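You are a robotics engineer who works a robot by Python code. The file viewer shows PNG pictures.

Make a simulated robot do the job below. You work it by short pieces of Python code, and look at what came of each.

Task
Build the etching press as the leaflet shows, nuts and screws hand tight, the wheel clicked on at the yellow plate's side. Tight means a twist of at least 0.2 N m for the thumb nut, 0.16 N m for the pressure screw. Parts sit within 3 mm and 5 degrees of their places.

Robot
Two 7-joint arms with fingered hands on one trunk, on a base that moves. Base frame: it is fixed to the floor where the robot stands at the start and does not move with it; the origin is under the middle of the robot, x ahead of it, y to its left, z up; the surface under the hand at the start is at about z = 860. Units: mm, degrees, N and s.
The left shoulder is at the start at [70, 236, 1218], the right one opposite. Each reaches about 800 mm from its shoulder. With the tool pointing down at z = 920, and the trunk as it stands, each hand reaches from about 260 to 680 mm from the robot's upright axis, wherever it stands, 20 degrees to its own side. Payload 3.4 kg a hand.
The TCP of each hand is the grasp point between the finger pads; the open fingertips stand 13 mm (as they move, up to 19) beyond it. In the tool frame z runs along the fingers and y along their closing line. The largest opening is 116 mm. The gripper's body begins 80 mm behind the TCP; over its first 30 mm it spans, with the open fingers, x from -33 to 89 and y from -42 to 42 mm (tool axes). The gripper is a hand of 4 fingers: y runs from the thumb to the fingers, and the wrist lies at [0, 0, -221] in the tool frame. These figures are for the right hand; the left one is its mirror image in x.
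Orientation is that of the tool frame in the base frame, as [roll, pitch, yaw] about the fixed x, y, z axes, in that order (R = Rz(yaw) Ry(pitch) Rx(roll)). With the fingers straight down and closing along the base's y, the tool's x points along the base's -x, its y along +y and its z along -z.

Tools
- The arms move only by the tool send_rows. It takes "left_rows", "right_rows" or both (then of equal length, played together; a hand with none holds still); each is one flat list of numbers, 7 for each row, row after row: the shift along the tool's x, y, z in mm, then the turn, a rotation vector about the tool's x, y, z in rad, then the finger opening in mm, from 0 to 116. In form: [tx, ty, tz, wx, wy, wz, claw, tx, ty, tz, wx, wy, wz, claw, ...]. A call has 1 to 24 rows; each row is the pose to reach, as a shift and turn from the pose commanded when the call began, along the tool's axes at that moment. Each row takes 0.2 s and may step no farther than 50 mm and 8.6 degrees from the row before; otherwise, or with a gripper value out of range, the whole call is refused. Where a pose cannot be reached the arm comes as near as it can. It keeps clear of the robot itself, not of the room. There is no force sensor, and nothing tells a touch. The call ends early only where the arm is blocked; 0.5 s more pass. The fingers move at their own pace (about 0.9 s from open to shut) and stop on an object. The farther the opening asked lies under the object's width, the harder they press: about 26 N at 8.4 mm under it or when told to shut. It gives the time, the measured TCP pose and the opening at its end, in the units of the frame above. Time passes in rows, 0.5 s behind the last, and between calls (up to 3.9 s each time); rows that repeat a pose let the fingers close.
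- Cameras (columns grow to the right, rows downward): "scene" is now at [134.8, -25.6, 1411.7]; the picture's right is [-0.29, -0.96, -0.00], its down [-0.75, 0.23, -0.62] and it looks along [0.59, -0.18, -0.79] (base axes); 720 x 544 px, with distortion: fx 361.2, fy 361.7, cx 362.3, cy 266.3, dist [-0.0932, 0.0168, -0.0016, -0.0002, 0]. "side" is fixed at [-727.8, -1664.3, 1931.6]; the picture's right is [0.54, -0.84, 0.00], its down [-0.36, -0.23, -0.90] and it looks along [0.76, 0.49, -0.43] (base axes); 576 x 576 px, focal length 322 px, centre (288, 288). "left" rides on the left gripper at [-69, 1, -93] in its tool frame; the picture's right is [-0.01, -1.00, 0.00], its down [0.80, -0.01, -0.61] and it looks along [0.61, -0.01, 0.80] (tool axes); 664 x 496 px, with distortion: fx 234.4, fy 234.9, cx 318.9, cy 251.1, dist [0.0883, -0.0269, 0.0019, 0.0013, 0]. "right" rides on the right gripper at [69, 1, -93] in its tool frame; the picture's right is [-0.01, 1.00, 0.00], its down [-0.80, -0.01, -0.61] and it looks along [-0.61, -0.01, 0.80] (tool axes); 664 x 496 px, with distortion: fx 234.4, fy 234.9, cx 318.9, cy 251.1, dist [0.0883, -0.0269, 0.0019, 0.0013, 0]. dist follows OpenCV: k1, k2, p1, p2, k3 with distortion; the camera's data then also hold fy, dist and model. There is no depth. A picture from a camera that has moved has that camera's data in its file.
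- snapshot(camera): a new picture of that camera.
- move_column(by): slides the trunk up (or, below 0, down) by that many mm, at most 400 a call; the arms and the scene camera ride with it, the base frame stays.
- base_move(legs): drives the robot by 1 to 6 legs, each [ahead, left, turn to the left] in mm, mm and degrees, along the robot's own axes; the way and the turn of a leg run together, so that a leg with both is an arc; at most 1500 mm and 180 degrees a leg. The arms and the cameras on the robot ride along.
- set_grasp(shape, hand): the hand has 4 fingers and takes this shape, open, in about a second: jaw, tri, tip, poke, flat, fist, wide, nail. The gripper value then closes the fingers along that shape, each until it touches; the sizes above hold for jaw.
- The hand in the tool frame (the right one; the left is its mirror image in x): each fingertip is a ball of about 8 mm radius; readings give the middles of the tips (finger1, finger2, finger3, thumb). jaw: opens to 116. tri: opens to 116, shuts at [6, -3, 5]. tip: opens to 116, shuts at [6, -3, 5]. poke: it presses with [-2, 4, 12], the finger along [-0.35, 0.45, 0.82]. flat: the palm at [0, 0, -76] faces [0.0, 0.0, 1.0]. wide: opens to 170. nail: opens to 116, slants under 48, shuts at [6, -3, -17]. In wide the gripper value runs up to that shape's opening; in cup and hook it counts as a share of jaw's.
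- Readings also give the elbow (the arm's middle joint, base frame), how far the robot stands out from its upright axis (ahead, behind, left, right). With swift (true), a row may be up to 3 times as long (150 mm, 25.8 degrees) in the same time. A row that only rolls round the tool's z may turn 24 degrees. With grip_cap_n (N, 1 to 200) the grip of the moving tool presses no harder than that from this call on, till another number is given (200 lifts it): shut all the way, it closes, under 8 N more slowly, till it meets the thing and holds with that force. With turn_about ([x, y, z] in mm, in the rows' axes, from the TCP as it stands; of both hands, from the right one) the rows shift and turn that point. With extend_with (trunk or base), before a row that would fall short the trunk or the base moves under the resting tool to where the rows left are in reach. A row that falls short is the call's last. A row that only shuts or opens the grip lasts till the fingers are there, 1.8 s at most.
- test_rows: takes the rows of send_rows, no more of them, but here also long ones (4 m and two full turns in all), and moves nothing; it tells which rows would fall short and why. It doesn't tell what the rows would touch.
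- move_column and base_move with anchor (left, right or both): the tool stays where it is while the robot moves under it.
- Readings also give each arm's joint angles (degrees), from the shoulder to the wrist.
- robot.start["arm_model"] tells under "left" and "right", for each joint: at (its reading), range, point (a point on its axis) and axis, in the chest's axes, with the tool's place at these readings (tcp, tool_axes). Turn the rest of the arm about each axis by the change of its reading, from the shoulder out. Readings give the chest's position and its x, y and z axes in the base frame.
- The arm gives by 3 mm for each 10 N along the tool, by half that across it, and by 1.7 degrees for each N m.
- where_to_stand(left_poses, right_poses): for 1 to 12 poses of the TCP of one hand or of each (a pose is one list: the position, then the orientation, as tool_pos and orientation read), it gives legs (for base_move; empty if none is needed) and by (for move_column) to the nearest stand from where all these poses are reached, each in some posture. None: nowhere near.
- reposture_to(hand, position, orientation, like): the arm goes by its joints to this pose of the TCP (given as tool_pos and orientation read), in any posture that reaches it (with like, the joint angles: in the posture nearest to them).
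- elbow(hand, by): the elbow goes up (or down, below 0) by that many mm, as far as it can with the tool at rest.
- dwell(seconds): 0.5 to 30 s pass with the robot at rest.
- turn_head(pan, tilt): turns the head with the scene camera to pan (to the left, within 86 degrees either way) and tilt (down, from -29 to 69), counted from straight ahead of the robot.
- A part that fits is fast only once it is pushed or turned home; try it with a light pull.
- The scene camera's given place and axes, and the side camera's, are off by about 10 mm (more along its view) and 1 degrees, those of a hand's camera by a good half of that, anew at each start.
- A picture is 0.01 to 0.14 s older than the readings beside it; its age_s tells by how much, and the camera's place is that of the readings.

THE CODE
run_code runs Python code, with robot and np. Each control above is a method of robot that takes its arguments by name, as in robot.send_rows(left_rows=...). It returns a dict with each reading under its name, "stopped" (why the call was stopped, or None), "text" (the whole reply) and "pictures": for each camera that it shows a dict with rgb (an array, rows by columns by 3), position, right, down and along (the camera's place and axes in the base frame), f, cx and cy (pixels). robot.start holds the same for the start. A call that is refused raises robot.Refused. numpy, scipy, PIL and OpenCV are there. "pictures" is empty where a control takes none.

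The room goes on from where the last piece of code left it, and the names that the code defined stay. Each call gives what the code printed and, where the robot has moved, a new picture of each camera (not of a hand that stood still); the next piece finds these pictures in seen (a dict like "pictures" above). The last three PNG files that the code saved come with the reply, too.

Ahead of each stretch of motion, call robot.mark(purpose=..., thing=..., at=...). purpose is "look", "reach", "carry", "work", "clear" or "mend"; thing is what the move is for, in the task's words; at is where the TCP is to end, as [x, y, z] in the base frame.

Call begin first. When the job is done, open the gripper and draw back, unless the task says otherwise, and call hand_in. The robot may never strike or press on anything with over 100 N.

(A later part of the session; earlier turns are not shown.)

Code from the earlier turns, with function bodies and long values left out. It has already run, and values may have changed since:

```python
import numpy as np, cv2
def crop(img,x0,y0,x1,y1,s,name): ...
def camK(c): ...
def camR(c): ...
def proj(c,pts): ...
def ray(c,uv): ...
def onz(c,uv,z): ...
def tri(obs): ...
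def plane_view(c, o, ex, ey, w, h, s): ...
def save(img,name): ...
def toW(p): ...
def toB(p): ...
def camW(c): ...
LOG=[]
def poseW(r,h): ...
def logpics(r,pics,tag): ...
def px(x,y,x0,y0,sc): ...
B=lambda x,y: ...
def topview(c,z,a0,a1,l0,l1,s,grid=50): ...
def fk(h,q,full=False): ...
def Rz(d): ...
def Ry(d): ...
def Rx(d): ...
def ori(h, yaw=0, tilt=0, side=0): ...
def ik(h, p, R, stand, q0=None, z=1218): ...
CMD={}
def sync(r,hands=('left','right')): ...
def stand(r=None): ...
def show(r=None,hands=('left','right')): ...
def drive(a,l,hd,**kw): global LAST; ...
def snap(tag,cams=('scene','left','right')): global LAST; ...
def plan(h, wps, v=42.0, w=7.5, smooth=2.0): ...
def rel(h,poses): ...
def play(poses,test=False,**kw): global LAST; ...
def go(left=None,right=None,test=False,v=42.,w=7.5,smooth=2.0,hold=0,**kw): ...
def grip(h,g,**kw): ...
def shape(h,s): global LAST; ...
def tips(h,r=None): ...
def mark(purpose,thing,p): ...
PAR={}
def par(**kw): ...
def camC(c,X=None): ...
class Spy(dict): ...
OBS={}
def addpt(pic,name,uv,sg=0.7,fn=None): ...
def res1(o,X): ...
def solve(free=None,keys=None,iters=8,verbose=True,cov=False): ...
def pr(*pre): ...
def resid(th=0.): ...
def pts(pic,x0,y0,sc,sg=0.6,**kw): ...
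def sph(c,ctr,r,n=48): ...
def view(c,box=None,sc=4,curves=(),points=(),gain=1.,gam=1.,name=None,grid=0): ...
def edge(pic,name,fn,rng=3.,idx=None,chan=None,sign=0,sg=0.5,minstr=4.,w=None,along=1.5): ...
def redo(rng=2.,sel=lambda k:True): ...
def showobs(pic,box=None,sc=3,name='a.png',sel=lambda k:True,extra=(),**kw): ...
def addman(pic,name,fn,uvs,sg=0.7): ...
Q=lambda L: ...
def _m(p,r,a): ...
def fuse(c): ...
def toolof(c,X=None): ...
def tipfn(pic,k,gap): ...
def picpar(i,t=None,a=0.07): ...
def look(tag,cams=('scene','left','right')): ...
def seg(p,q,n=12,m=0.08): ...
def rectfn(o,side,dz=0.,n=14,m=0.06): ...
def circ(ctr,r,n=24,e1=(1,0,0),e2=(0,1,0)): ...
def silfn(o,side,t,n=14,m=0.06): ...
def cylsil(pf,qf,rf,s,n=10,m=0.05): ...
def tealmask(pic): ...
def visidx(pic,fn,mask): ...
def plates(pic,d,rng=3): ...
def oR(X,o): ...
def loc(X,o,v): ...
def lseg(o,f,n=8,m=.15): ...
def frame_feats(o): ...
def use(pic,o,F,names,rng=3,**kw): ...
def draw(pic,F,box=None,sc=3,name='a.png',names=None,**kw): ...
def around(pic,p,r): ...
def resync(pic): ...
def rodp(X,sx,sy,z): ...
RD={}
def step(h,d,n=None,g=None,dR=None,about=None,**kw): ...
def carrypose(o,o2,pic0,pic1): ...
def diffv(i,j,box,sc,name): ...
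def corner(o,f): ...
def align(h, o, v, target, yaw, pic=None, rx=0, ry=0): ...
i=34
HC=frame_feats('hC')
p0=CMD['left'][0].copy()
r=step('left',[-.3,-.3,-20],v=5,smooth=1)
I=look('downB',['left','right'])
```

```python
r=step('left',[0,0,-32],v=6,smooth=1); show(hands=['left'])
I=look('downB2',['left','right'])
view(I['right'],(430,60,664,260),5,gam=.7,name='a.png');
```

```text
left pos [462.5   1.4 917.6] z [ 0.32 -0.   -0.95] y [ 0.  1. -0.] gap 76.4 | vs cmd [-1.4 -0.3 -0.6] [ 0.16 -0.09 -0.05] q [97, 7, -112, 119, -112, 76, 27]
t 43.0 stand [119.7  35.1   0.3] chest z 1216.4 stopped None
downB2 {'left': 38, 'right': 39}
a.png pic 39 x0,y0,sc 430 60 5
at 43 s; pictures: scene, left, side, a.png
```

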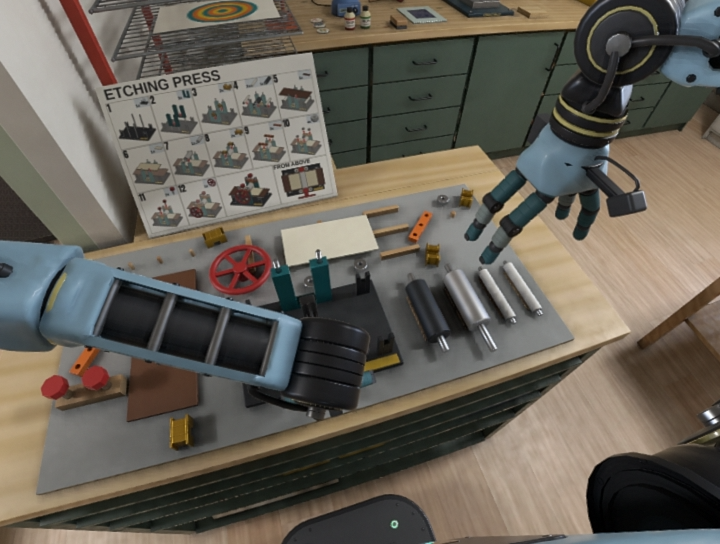

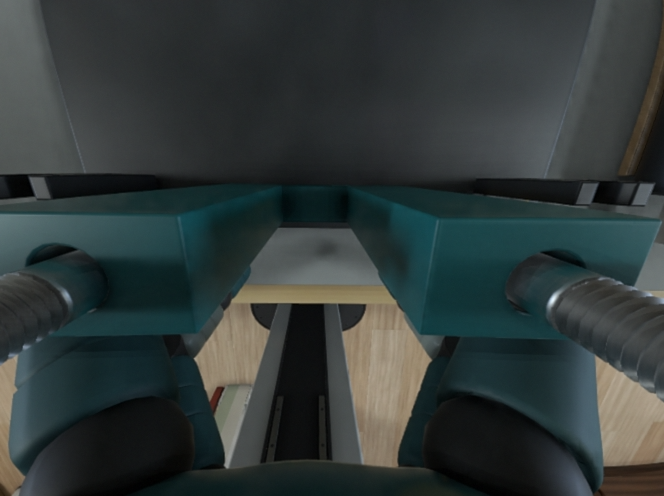

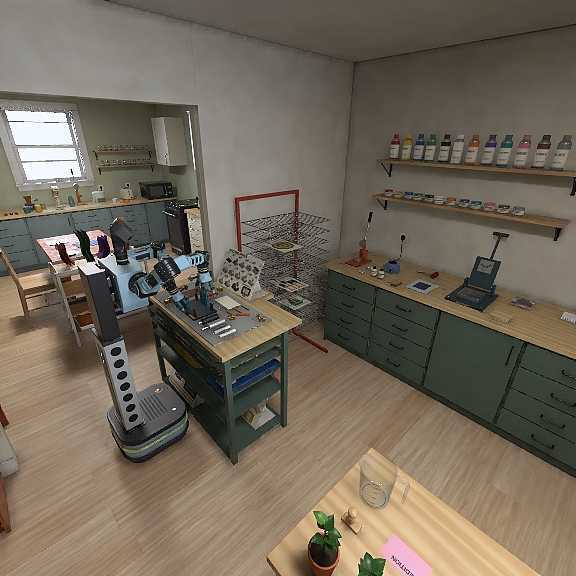

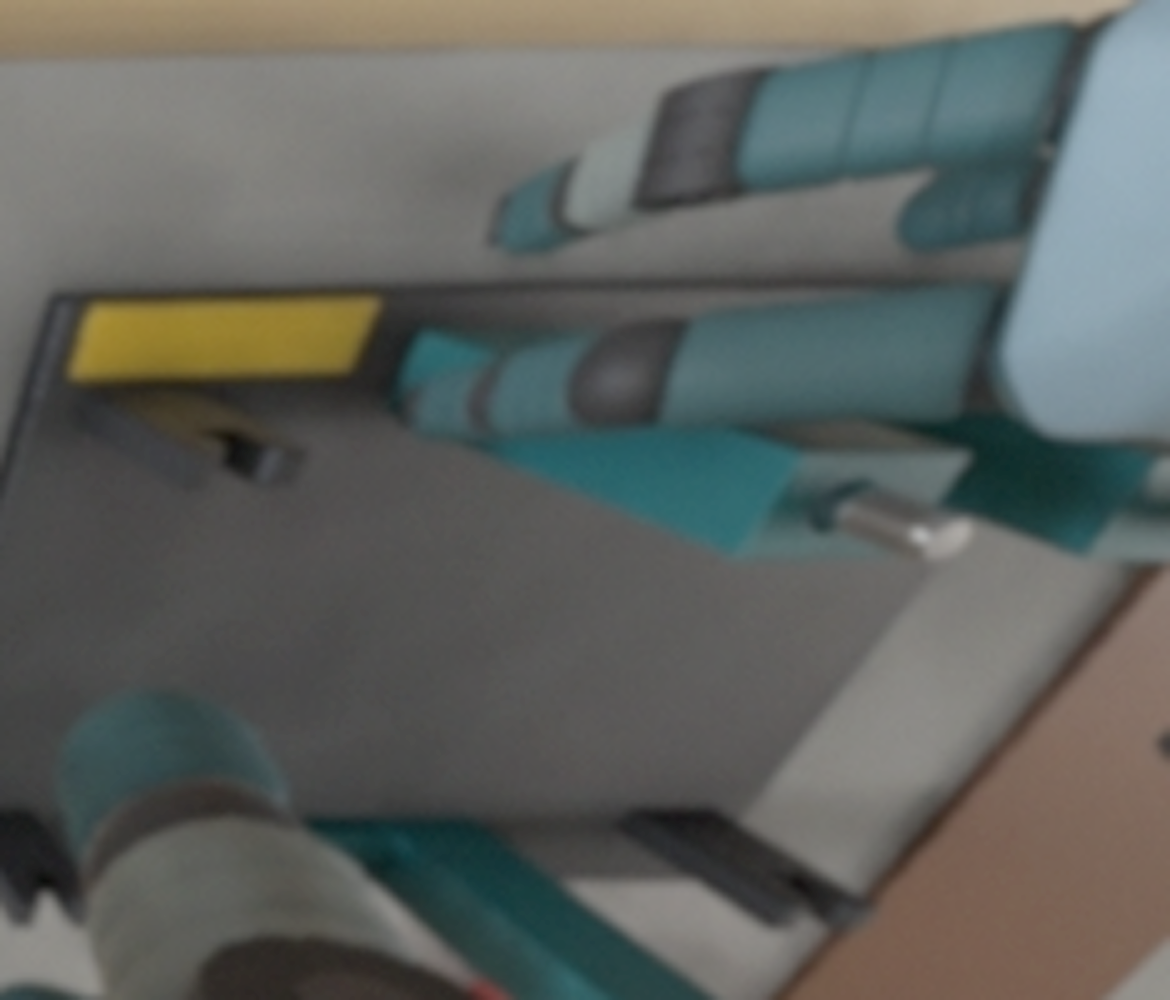

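```python
r=step('left',[0,0,-10.8],v=4,smooth=1); show(hands=['left'])
p0=CMD['left'][0].copy(); R0_=CMD['left'][1]
pk=np.array([590,250,1040.]); mark('clear','side frame',pk)
grip('left',104)
r=go(left=[(p0+[-14,0,35],R0_,110,20),(p0+[-22,0,130],R0_,116,35),(p0+[20,120,140],ori('left',180,-12),116),(pk,ori('left',180,0),116)]); show()
I=look('framesdone')
```

```text
left pos [462.6   2.  908.8] z [ 0.33 -0.   -0.95] y [ 0.  1. -0.] gap 76.3 | vs cmd [-1.3  0.2  1.4] [ 0.16 -0.29 -0.05] q [96, 7, -112, 118, -114, 76, 27]
t 43.9 stand [119.8  35.1   0.3] chest z 1216.5 stopped None
left pos [ 591.6  250.1 1038.1] z [ 0. -0. -1.] y [ 0.  1. -0.] gap 114.4 | vs cmd [ 1.6  0.1 -1.9] [-0.1 -0.2 -0.2] q [102, 53, -98, 105, -82, 90, -39]
right pos [ 488.4 -267.7 1111.9] z [-0. -0. -1.] y [-0.  1.  0.] gap 115.8 | vs cmd [ 1.3 -0.3 -0.2] [-0.   0.1 -0. ] q [-3, 124, 14, 124, -56, 79, 126]
t 49.3 stand [119.7  35.1   0.3] chest z 1218.9 stopped None
framesdone {'scene': 40, 'left': 41, 'right': 42}
at 49 s; pictures: scene, left, side
```

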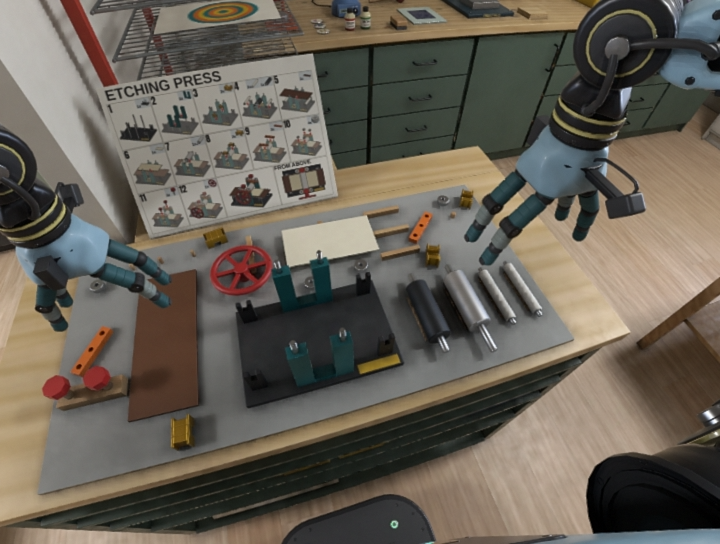

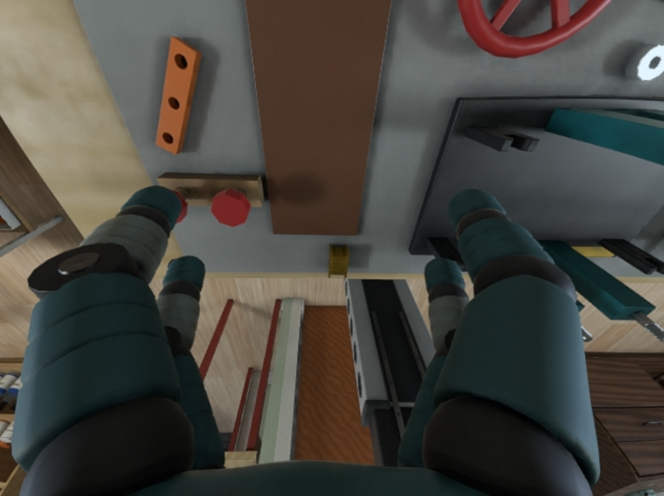

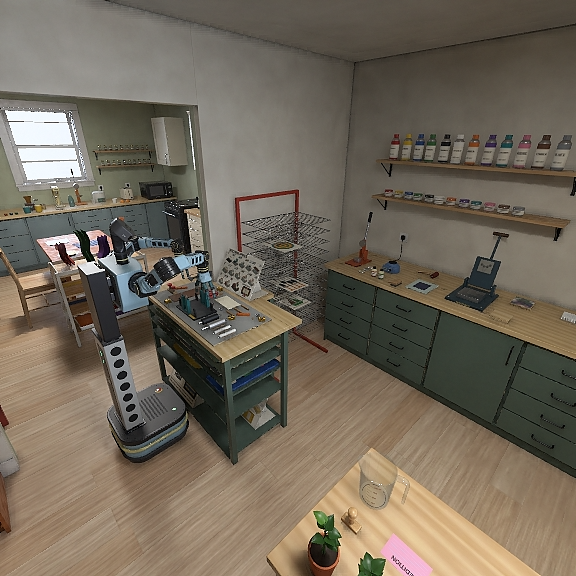

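```python
def tile(ims,name,cols=3):
    h=max(i.shape[0] for i in ims);w=max(i.shape[1] for i in ims); rows=-(-len(ims)//cols); o=np.zeros((rows*h,cols*w,3),np.uint8)
    for k,i in enumerate(ims): o[k//cols*h:k//cols*h+i.shape[0],k%cols*w:k%cols*w+i.shape[1]]=i
    save(o,name)
def patch(pic,p,r,size=460,curves=None,**kw):
    cc=camC(LOG[pic]); uv=proj(cc,p)[0]; x0=int(round(uv[0]-r));y0=int(round(uv[1]-r)); sc=size/(2*r)
    cv_=[] if curves is None else [f(PAR,cc) for f in curves]
    print('pic',pic,'x0,y0,sc',max(x0,0),max(y0,0),round(sc,3))
    return view(pic,(x0,y0,x0+2*r,y0+2*r),sc,cv_,**kw)
tile([patch(i,[655,-245,885],r,gam=.8) for i,r in((6,35),(15,35),(18,35),(20,35),(40,20),(42,20))],'a.png')
tile([patch(i,[825,155,885],r,gam=.8) for i,r in((10,40),(12,46),(25,58),(40,20),(0,20))]+[patch(28,[452,228,885],23)],'b.png')
```

```text
pic 6 x0,y0,sc 562 29 6.571
pic 15 x0,y0,sc 480 99 6.571
pic 18 x0,y0,sc 476 120 6.571
pic 20 x0,y0,sc 484 120 6.571
pic 40 x0,y0,sc 407 235 11.5
pic 42 x0,y0,sc 315 227 11.5
pic 10 x0,y0,sc 361 142 5.75
pic 12 x0,y0,sc 378 110 5.0
pic 25 x0,y0,sc 540 101 3.966
pic 40 x0,y0,sc 192 217 11.5
pic 0 x0,y0,sc 263 161 11.5
pic 28 x0,y0,sc 118 168 10.0
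at 49 s; pictures: a.png, b.png
```

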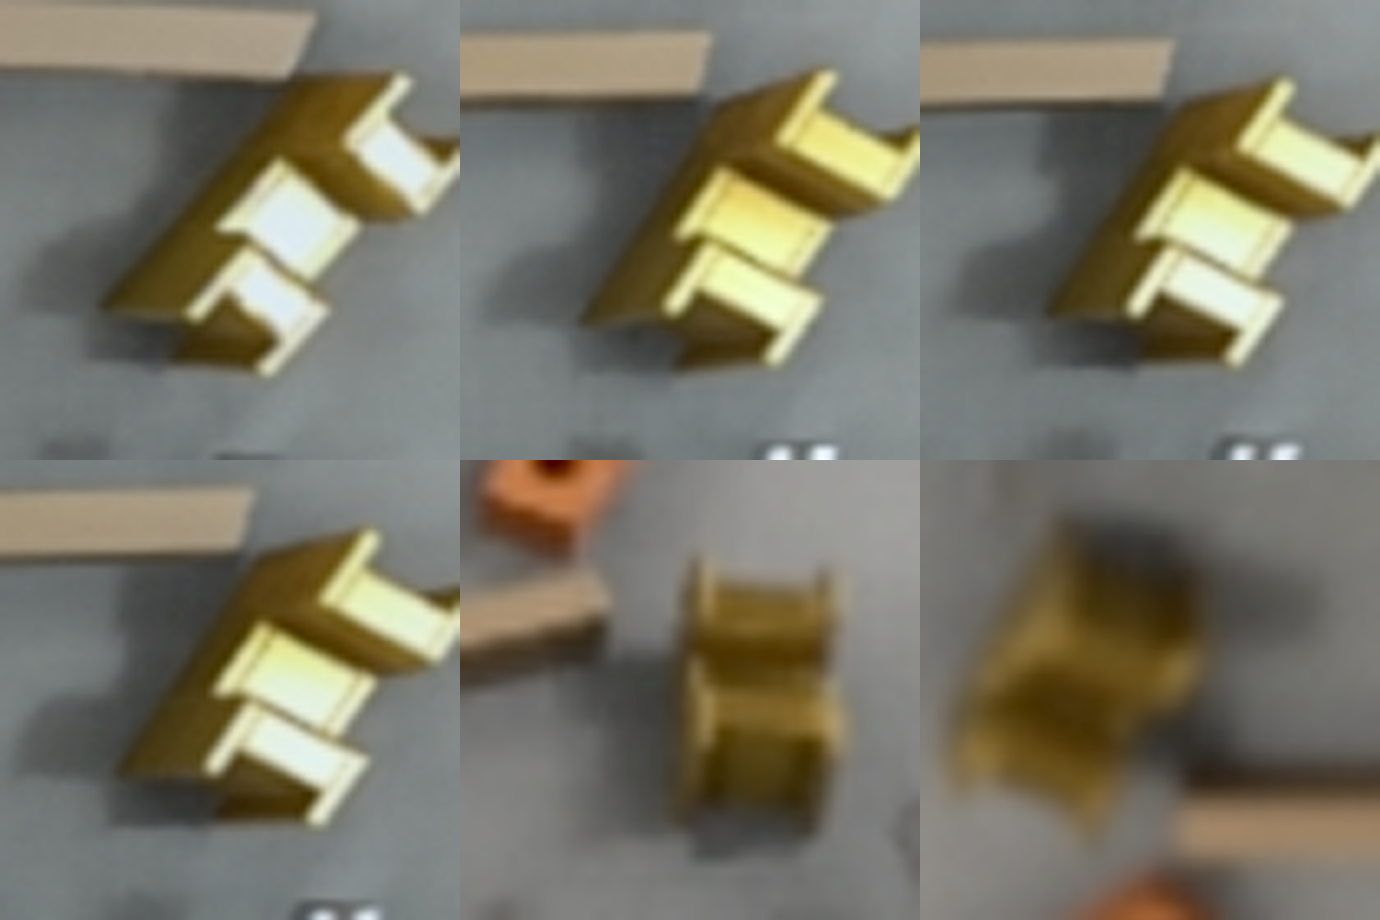

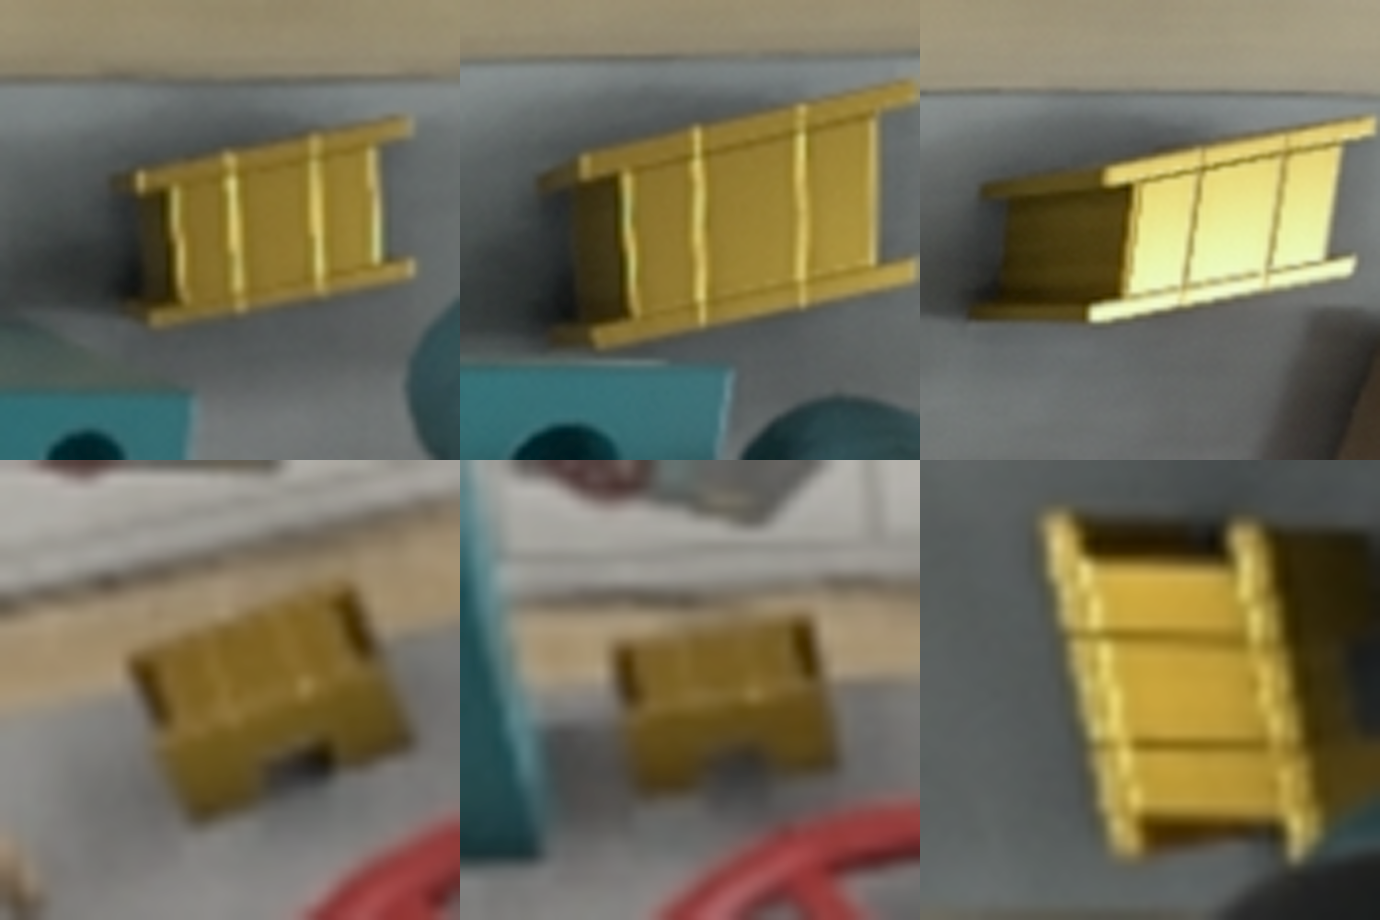

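```python
par(be_T=25,be_t=19,be_W=44,be_w=32,be_H=24,be_n=13,be_D=12)
def bear_feats(o):
    F={}
    for sx,xn in((1,'p'),(-1,'m')):
        F['top'+xn]=lseg(o,lambda X,sx=sx:([sx*X['be_T']/2,X['be_W']/2,0],[sx*X['be_T']/2,-X['be_W']/2,0]),14,.06)
        F['in'+xn]=lseg(o,lambda X,sx=sx:([sx*X['be_t']/2,X['be_W']/2,0],[sx*X['be_t']/2,-X['be_W']/2,0]),14,.06)
        F['bot'+xn]=lseg(o,lambda X,sx=sx:([sx*X['be_T']/2,X['be_W']/2,-X['be_H']],[sx*X['be_T']/2,-X['be_W']/2,-X['be_H']]),14,.06)
        for sy,yn in((1,'P'),(-1,'M')):
            F['v'+xn+yn]=lseg(o,lambda X,sx=sx,sy=sy:([sx*X['be_T']/2,sy*X['be_W']/2,0],[sx*X['be_T']/2,sy*X['be_W']/2,-X['be_H']]),6,.15)
    for sy,yn in((1,'P'),(-1,'M')):
        F['end'+yn]=lseg(o,lambda X,sy=sy:([-X['be_t']/2,sy*X['be_w']/2,0],[X['be_t']/2,sy*X['be_w']/2,0]),6,.15)
        F['not'+yn]=lseg(o,lambda X,sy=sy:([-X['be_T']/2,sy*X['be_n']/2,0],[X['be_T']/2,sy*X['be_n']/2,0]),6,.15)
    return F
def bpts(pic,o,x0,y0,sc,sg=.6,**kw):
    # key: t/b (top, bottom), F/B/N (flange, body, notch), p/m (x side), P/M (y side)
    for n,uv in kw.items():
        sx=1 if n[2]=='p' else -1; sy=1 if n[3]=='P' else -1; kx,ky={'F':('be_T','be_W'),'B':('be_t','be_w'),'N':('be_T','be_n')}[n[1]]
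        addpt(pic,o+'.'+n,px(*uv,x0,y0,sc),sg,corner(o,lambda X,n=n,sx=sx,sy=sy,kx=kx,ky=ky:[sx*X[kx]/2,sy*X[ky]/2,{'t':0,'b':-X['be_H'],'d':-X['be_D']}[n[0]]]))
par(U1_a=825,U1_l=155,U1_z=894,U1_yaw=10,B1_a=655,B1_l=-245,B1_z=894,B1_yaw=-112,U2_a=452,U2_l=228,U2_z=894,U2_yaw=-85)
bpts(12,'U1',378,110,5,tFpP=(120,157),tFmP=(137,349),tBpP=(163,172),tBmP=(176,317),tBpM=(418,110),tBmM=(417,266),bFpP=(78,181),tNpP=(236,126),tNpM=(342,104))
bpts(10,'U1',361,142,5.75,tFpP=(135,172),tFpM=(411,117),tFmP=(150,326),tFmM=(414,276))
bpts(25,'U1',540,101,3.966,tFpP=(186,168),tFpM=(456,117),tFmP=(168,322),tFmM=(432,274),bFmP=(48,319),bFpP=(62,186))
bpts(15,'B1',480,99,6.571,tFmP=(360,70),tFmM=(204,305),tFpM=(319,367),bFmM=(120,321),dNmP=(261,168),dNmM=(215,237),tNmP=(315,139),tNmM=(244,243))
bpts(18,'B1',476,120,6.571,tFmP=(361,78),tFmM=(206,308),tFpM=(318,370),bFmM=(126,316))
bpts(6,'B1',562,29,6.571,tFmP=(398,73),tFmM=(186,314),tFpM=(268,378),bFmM=(101,307))
bpts(28,'U2',118,168,10,tFmP=(122,50),tFpP=(338,57),tFmM=(192,397),tFpM=(395,400))
addpt(28,'U2.z',[0,0]); del OBS[(28,'U2.z')]; par(U2_z=(894,.5))
plates(40,dict(mat='NLR',bed='NR',base='NLR',yel='NFLR',felt='FLR'),3);plates(42,dict(mat='NFR',felt='NFR',yel='NFLR'),3);plates(41,dict(bed='NLR',base='FL',mat='L'),3)
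solve();pr('be_','U1','B1','U2')
tile([patch(i,[665,-385+0*0,885] if 0 else [790,-395,885],r,gam=.8) for i,r in((40,20),(42,20),(5,20),(4,20))]+[patch(i,[655,-245,885],20,curves=bear_feats('B1').values(),gam=.8) for i in(40,42)],'a.png')
```

```text
rms px 0.459 n 274
be_ T=24.67(0.22) t=18.75(0.39) W=42.17(0.26) w=31.74(0.41) H=21.08(0.34) n=13.46(0.44) D=9.85(0.73)
U1 a=826.22(0.36) l=150.54(0.47) z=892.24(1.00) yaw=11.42(0.27)
B1 a=656.41(0.45) l=-260.19(1.80) z=889.08(2.33) yaw=-113.52(0.59)
U2 a=453.27(0.54) l=217.57(0.77) z=894.01(0.50) yaw=-91.83(0.86)
pic 40 x0,y0,sc 444 177 11.5
pic 42 x0,y0,sc 241 279 11.5
pic 5 x0,y0,sc 241 279 11.5
pic 4 x0,y0,sc 444 177 11.5
pic 40 x0,y0,sc 407 235 11.5
pic 42 x0,y0,sc 315 227 11.5
at 49 s; pictures: a.png
```

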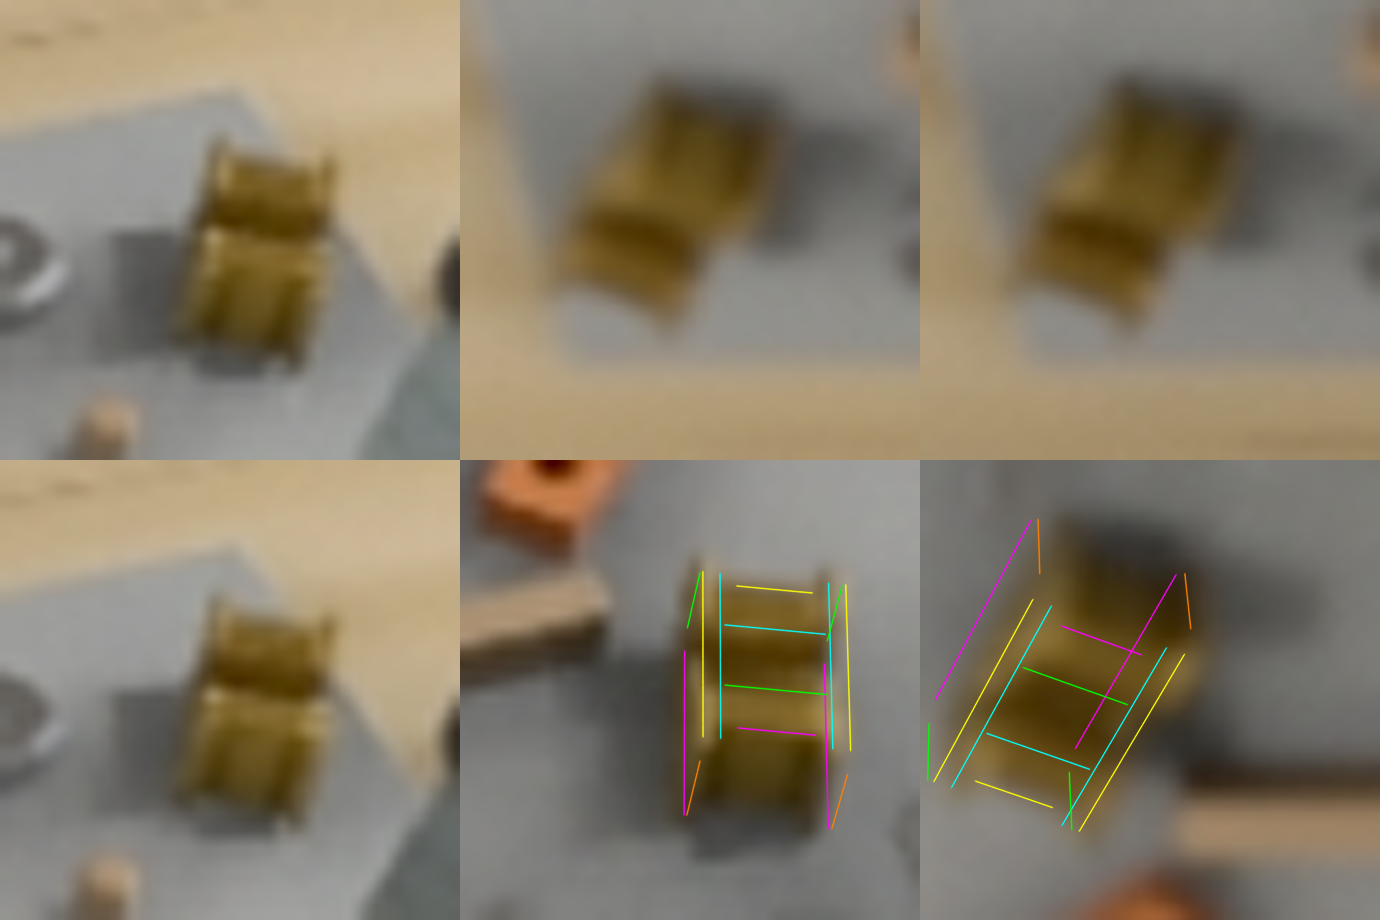

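```python
par(B1_z=(892.2,.3),U2_z=(892.2,.3)); solve(verbose=False); pr('B1','U2')
view(31,(440,30,664,230),6,gam=.8,name='a.png'); view(18,(420,20,664,230),5.5,gam=.8,name='b.png'); view(42,(200,80,420,320),5,gam=.8,name='c.png');
```

```text
B1 a=656.15(0.40) l=-257.95(0.69) z=892.15(0.30) yaw=-113.51(0.59)
U2 a=453.15(0.54) l=218.95(0.71) z=892.21(0.30) yaw=-91.76(0.88)
a.png pic 31 x0,y0,sc 440 30 6
b.png pic 18 x0,y0,sc 420 20 5.5
c.png pic 42 x0,y0,sc 200 80 5
at 49 s; pictures: a.png, b.png, c.png
```

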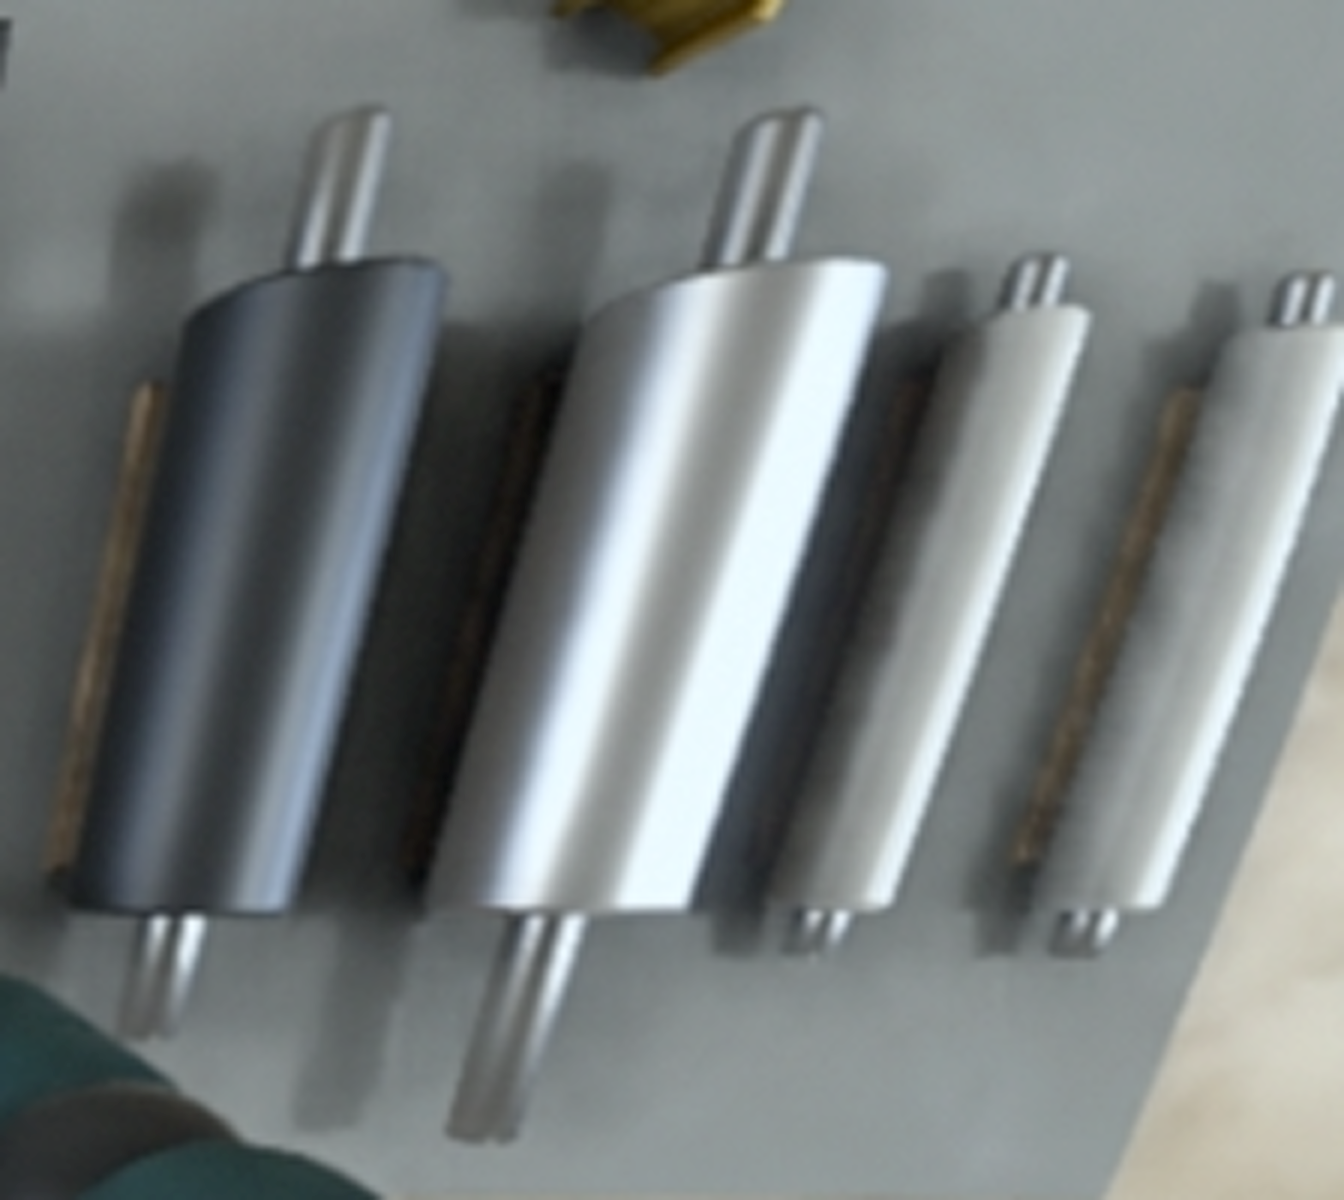

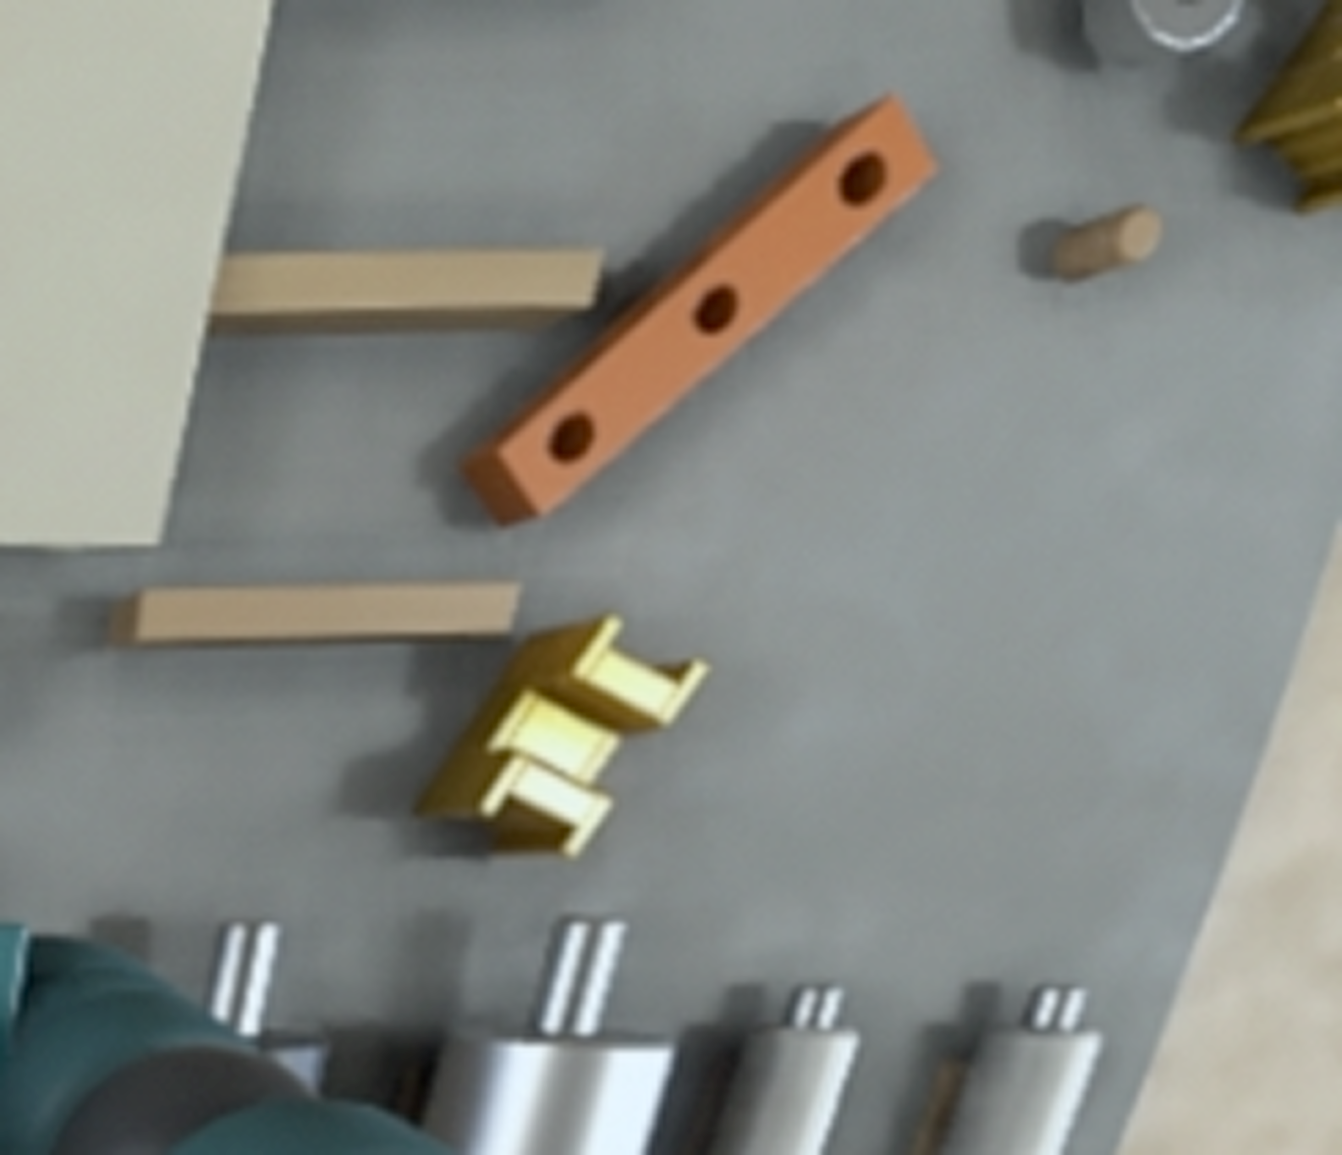

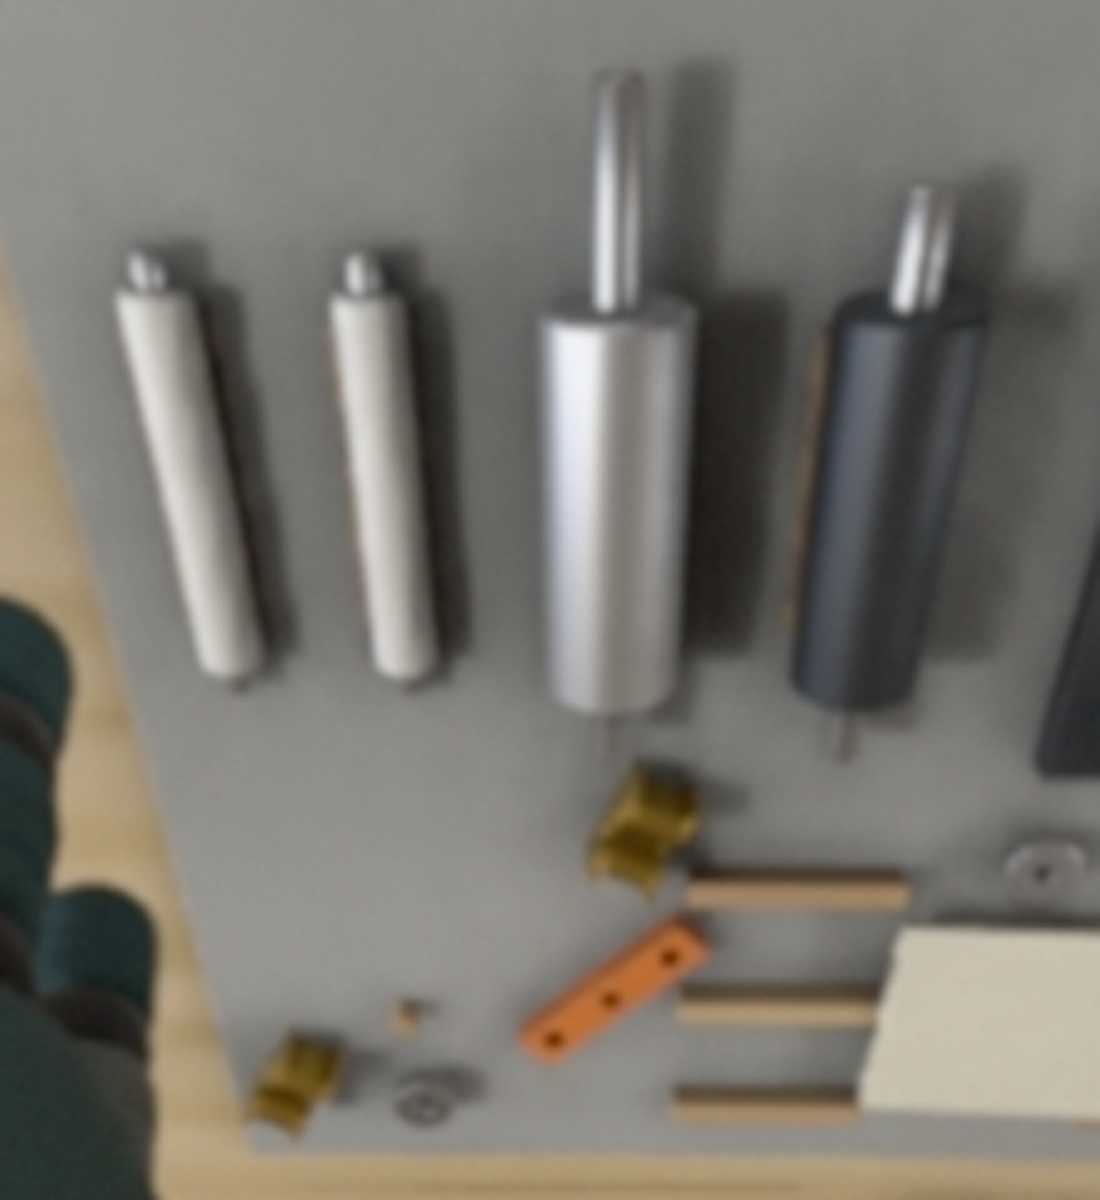

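```python
def roller_feats(o,t):
    F={}
    P_=lambda x:(lambda X:loc(X,o,[x(X),0,0]))
    for s_,sn in((1,'a'),(-1,'b')):
        F['body'+sn]=cylsil(P_(lambda X:-X[t+'_B']/2),P_(lambda X:X[t+'_B']/2),lambda X:X[t+'_R'],s_,14)
        F['shN'+sn]=cylsil(P_(lambda X:-X[t+'_N']),P_(lambda X:-X[t+'_B']/2),lambda X:X[t+'_r'],s_,6,.15)
        F['shF'+sn]=cylsil(P_(lambda X:X[t+'_F']),P_(lambda X:X[t+'_B']/2),lambda X:X[t+'_r'],s_,6,.15)
    for n,x,rr in(('eN',lambda X:-X[t+'_B']/2,'_R'),('eF',lambda X:X[t+'_B']/2,'_R'),('tN',lambda X:-X[t+'_N'],'_r'),('tF',lambda X:X[t+'_F'],'_r')):
        F[n]=lambda X,c,x=x,rr=rr:loc(X,o,circ(np.array([x(X),0,0]),X[t+rr],24,(0,1,0),(0,0,1)))
    return F
par(rd_B=106,rd_R=19,rd_r=6,rd_N=79,rd_F=79,rs_B=106,rs_R=20,rs_r=6,rs_N=105,rs_F=79,rw_B=110,rw_R=10,rw_r=4.5,rw_N=65,rw_F=65)
RL={}
for o,t,l,z in(('RD','rd',-190,889.5),('RS','rs',-267,890.5),('W1','rw',-331,880.5),('W2','rw',-387,880.5)):
    par(**{o+'_a':549,o+'_l':l,o+'_z':z,o+'_yaw':-.2}); RL[o]=roller_feats(o,t)
draw(31,list(RL.values()),(440,30,664,230),5,'a.png',gam=.8);draw(42,list(RL.values()),(200,80,420,260),5,'b.png',gam=.8);draw(40,list(RL.values()),(390,240,560,370),7,'c.png',gam=.8);
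```

```text
a.png pic 31 x0,y0,sc 440 30 5
b.png pic 42 x0,y0,sc 200 80 5
c.png pic 40 x0,y0,sc 390 240 7
at 49 s; pictures: a.png, b.png, c.png
```

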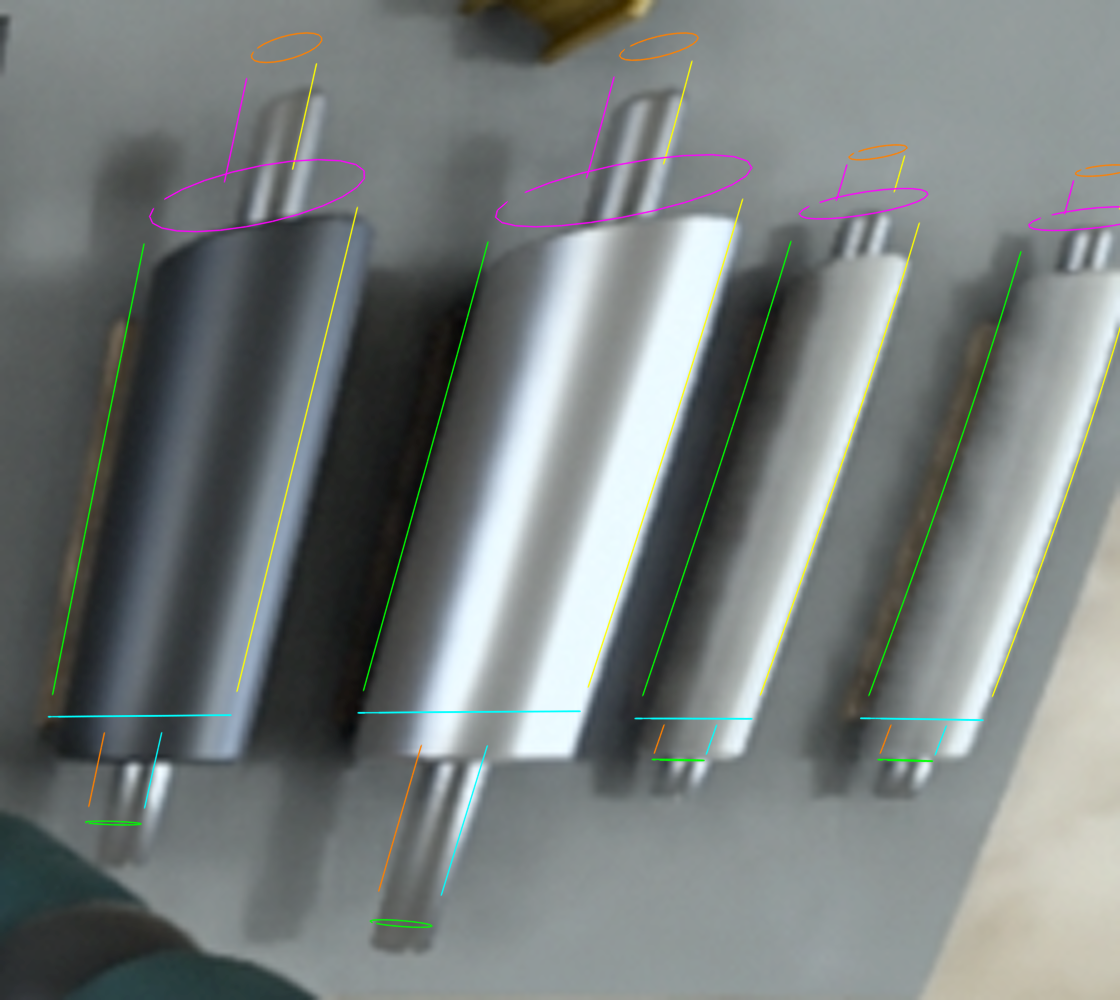

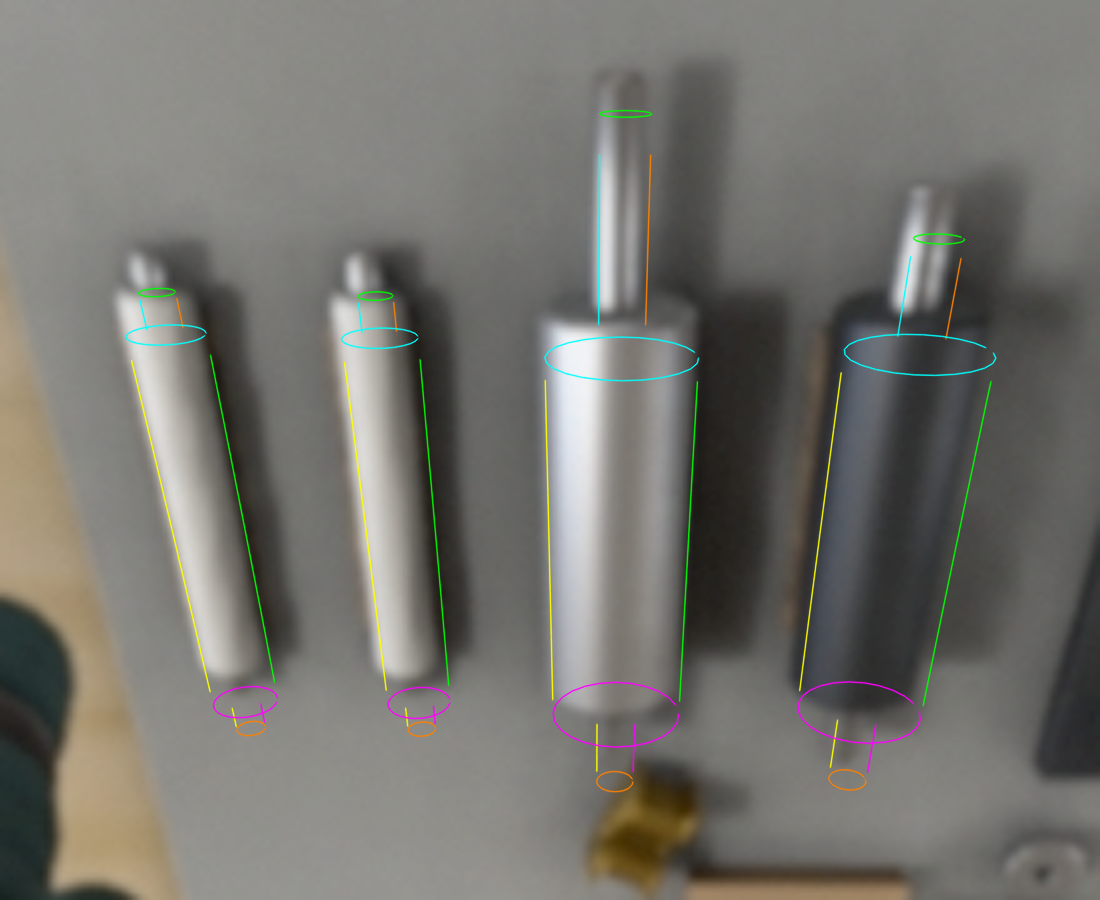

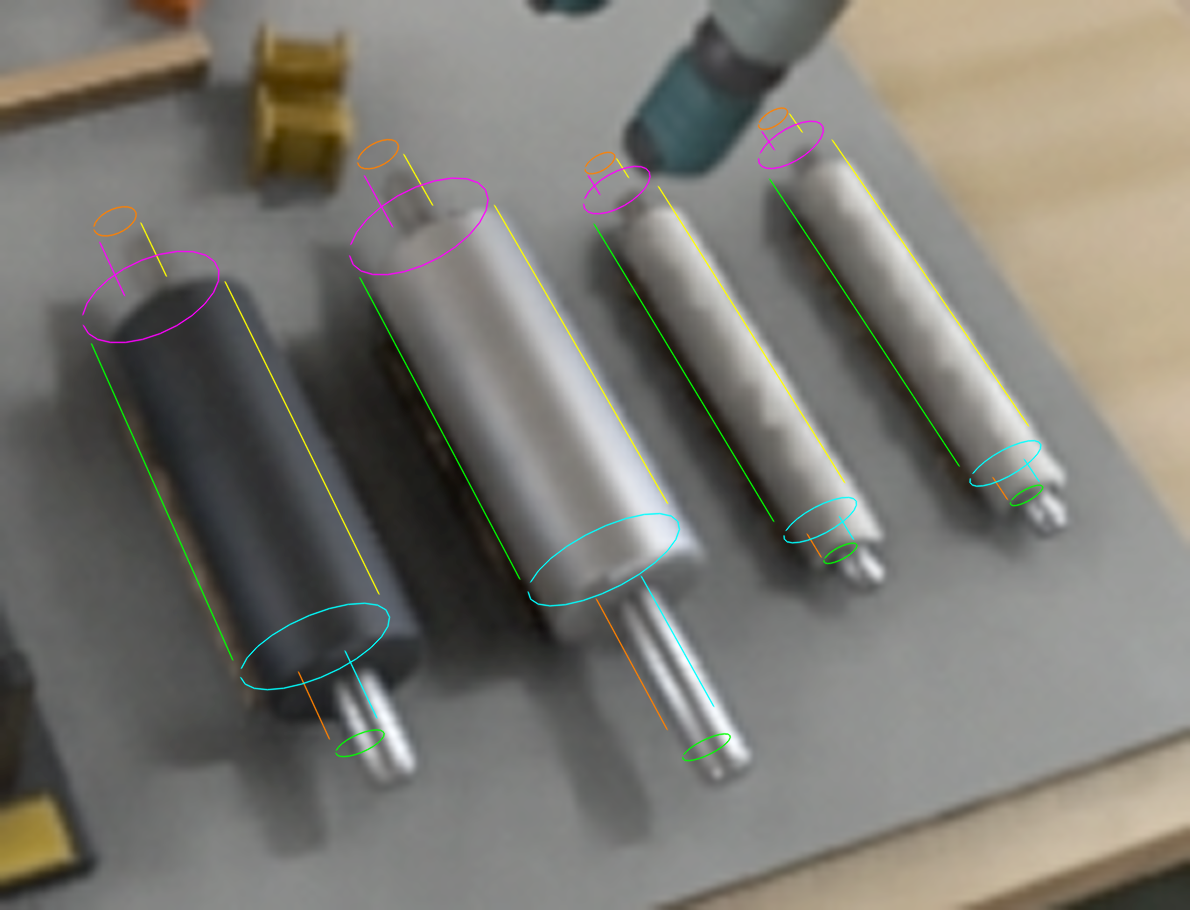

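```python
for o,l in(('RD',-193.5),('RS',-268.3),('W1',-333),('W2',-389)): PAR[o+'_a']=538.7;PAR[o+'_l']=l
PAR['rs_N']=103;PAR['rw_B']=108;PAR['rw_N']=PAR['rw_F']=64
def facing(pic,fn,th=.25):
    cc=camC(LOG[pic]); p=fn(PAR,cc); n=p-p.mean(0); n/=np.linalg.norm(n,axis=1)[:,None]; v=cc['position']-p; v/=np.linalg.norm(v,axis=1)[:,None]
    return [i for i in range(len(p)) if n[i]@v[i]>th]
def rolluse(i,o,F,names,rng=2.5):
    mk=tealmask(i)
    for n in names.split():
        idx=visidx(i,F[n],mk)
        if n[0] in 'et': idx=[j for j in idx if j in facing(i,F[n])]
        edge(i,o+'.'+n,F[n],rng,idx=idx,minstr=3,sg=.6)
for i in (31,28,42,40,6):
    for o in RL: rolluse(i,o,RL[o],'bodya bodyb eN eF tN tF shNa shNb shFa shFb' if i in(31,28,6) else 'bodya bodyb eF tN shNa shNb')
isroll=lambda k:k[:2] in('RD','RS','W1','W2','rd','rs','rw')
solve(isroll);redo(1.5,lambda k:isroll(k[1]));solve(isroll)
pr('RD','RS','W1','W2','rd_','rs_','rw_')
S_=lambda x,y:px(x,y,420,20,5.5)
print('batten',onz(camC(LOG[18]),[S_(521,583),S_(514,630),S_(141,591),S_(134,638)],882))
print('bridge',onz(camC(LOG[18]),[S_(572,437),S_(716,309),S_(863,179),S_(498,452),S_(541,513),S_(892,93),S_(938,165)],883))
print(tri([(camC(LOG[18]),S_(521,583)),(camC(LOG[6]),px(315,17,562,29,6.571)),(camC(LOG[40]),px(207,42,390,240,7))]))
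draw(31,list(RL.values()),(440,30,664,230),5,'a.png',gam=.8);
```

```text
rms px 0.781 n 31
rms px 0.567 n 31
RD a=538.66(0.18) l=-193.57(0.17) z=890.36(0.30) yaw=-0.25(0.15)
RS a=538.40(0.17) l=-268.60(0.22) z=890.12(0.29) yaw=-0.14(0.10)
W1 a=538.02(0.16) l=-333.90(0.27) z=880.13(0.29) yaw=-0.23(0.14)
W2 a=537.66(0.16) l=-388.93(0.32) z=879.97(0.31) yaw=-0.77(0.17)
rd_ B=106.83(0.37) R=19.62(0.14) r=5.56(0.17) N=79.86(0.31) F=79.27(0.31)
rs_ B=105.53(0.34) R=19.86(0.13) r=5.76(0.11) N=101.68(0.29) F=78.59(0.28)
rw_ B=106.62(0.27) R=8.88(0.09) r=3.03(0.09) N=63.02(0.20) F=62.83(0.24)
batten [[ 688.55 -242.27  882.  ]
 [ 679.32 -243.26  882.  ]
 [ 688.64 -161.18  882.  ]
 [ 679.36 -161.4   882.  ]]
bridge [[ 715.68 -244.62  883.  ]
 [ 738.17 -267.35  883.  ]
 [ 760.57 -290.28  883.  ]
 [ 713.21 -230.11  883.  ]
 [ 701.69 -242.1   883.  ]
 [ 775.12 -291.83  883.  ]
 [ 763.21 -304.79  883.  ]]
(array([ 688.71, -244.35,  878.51]), [array([-0.5,  0.4]), array([-0.2, -0.2]), array([ 0.2, -0.3])])
a.png pic 31 x0,y0,sc 440 30 5
at 49 s; pictures: a.png
```

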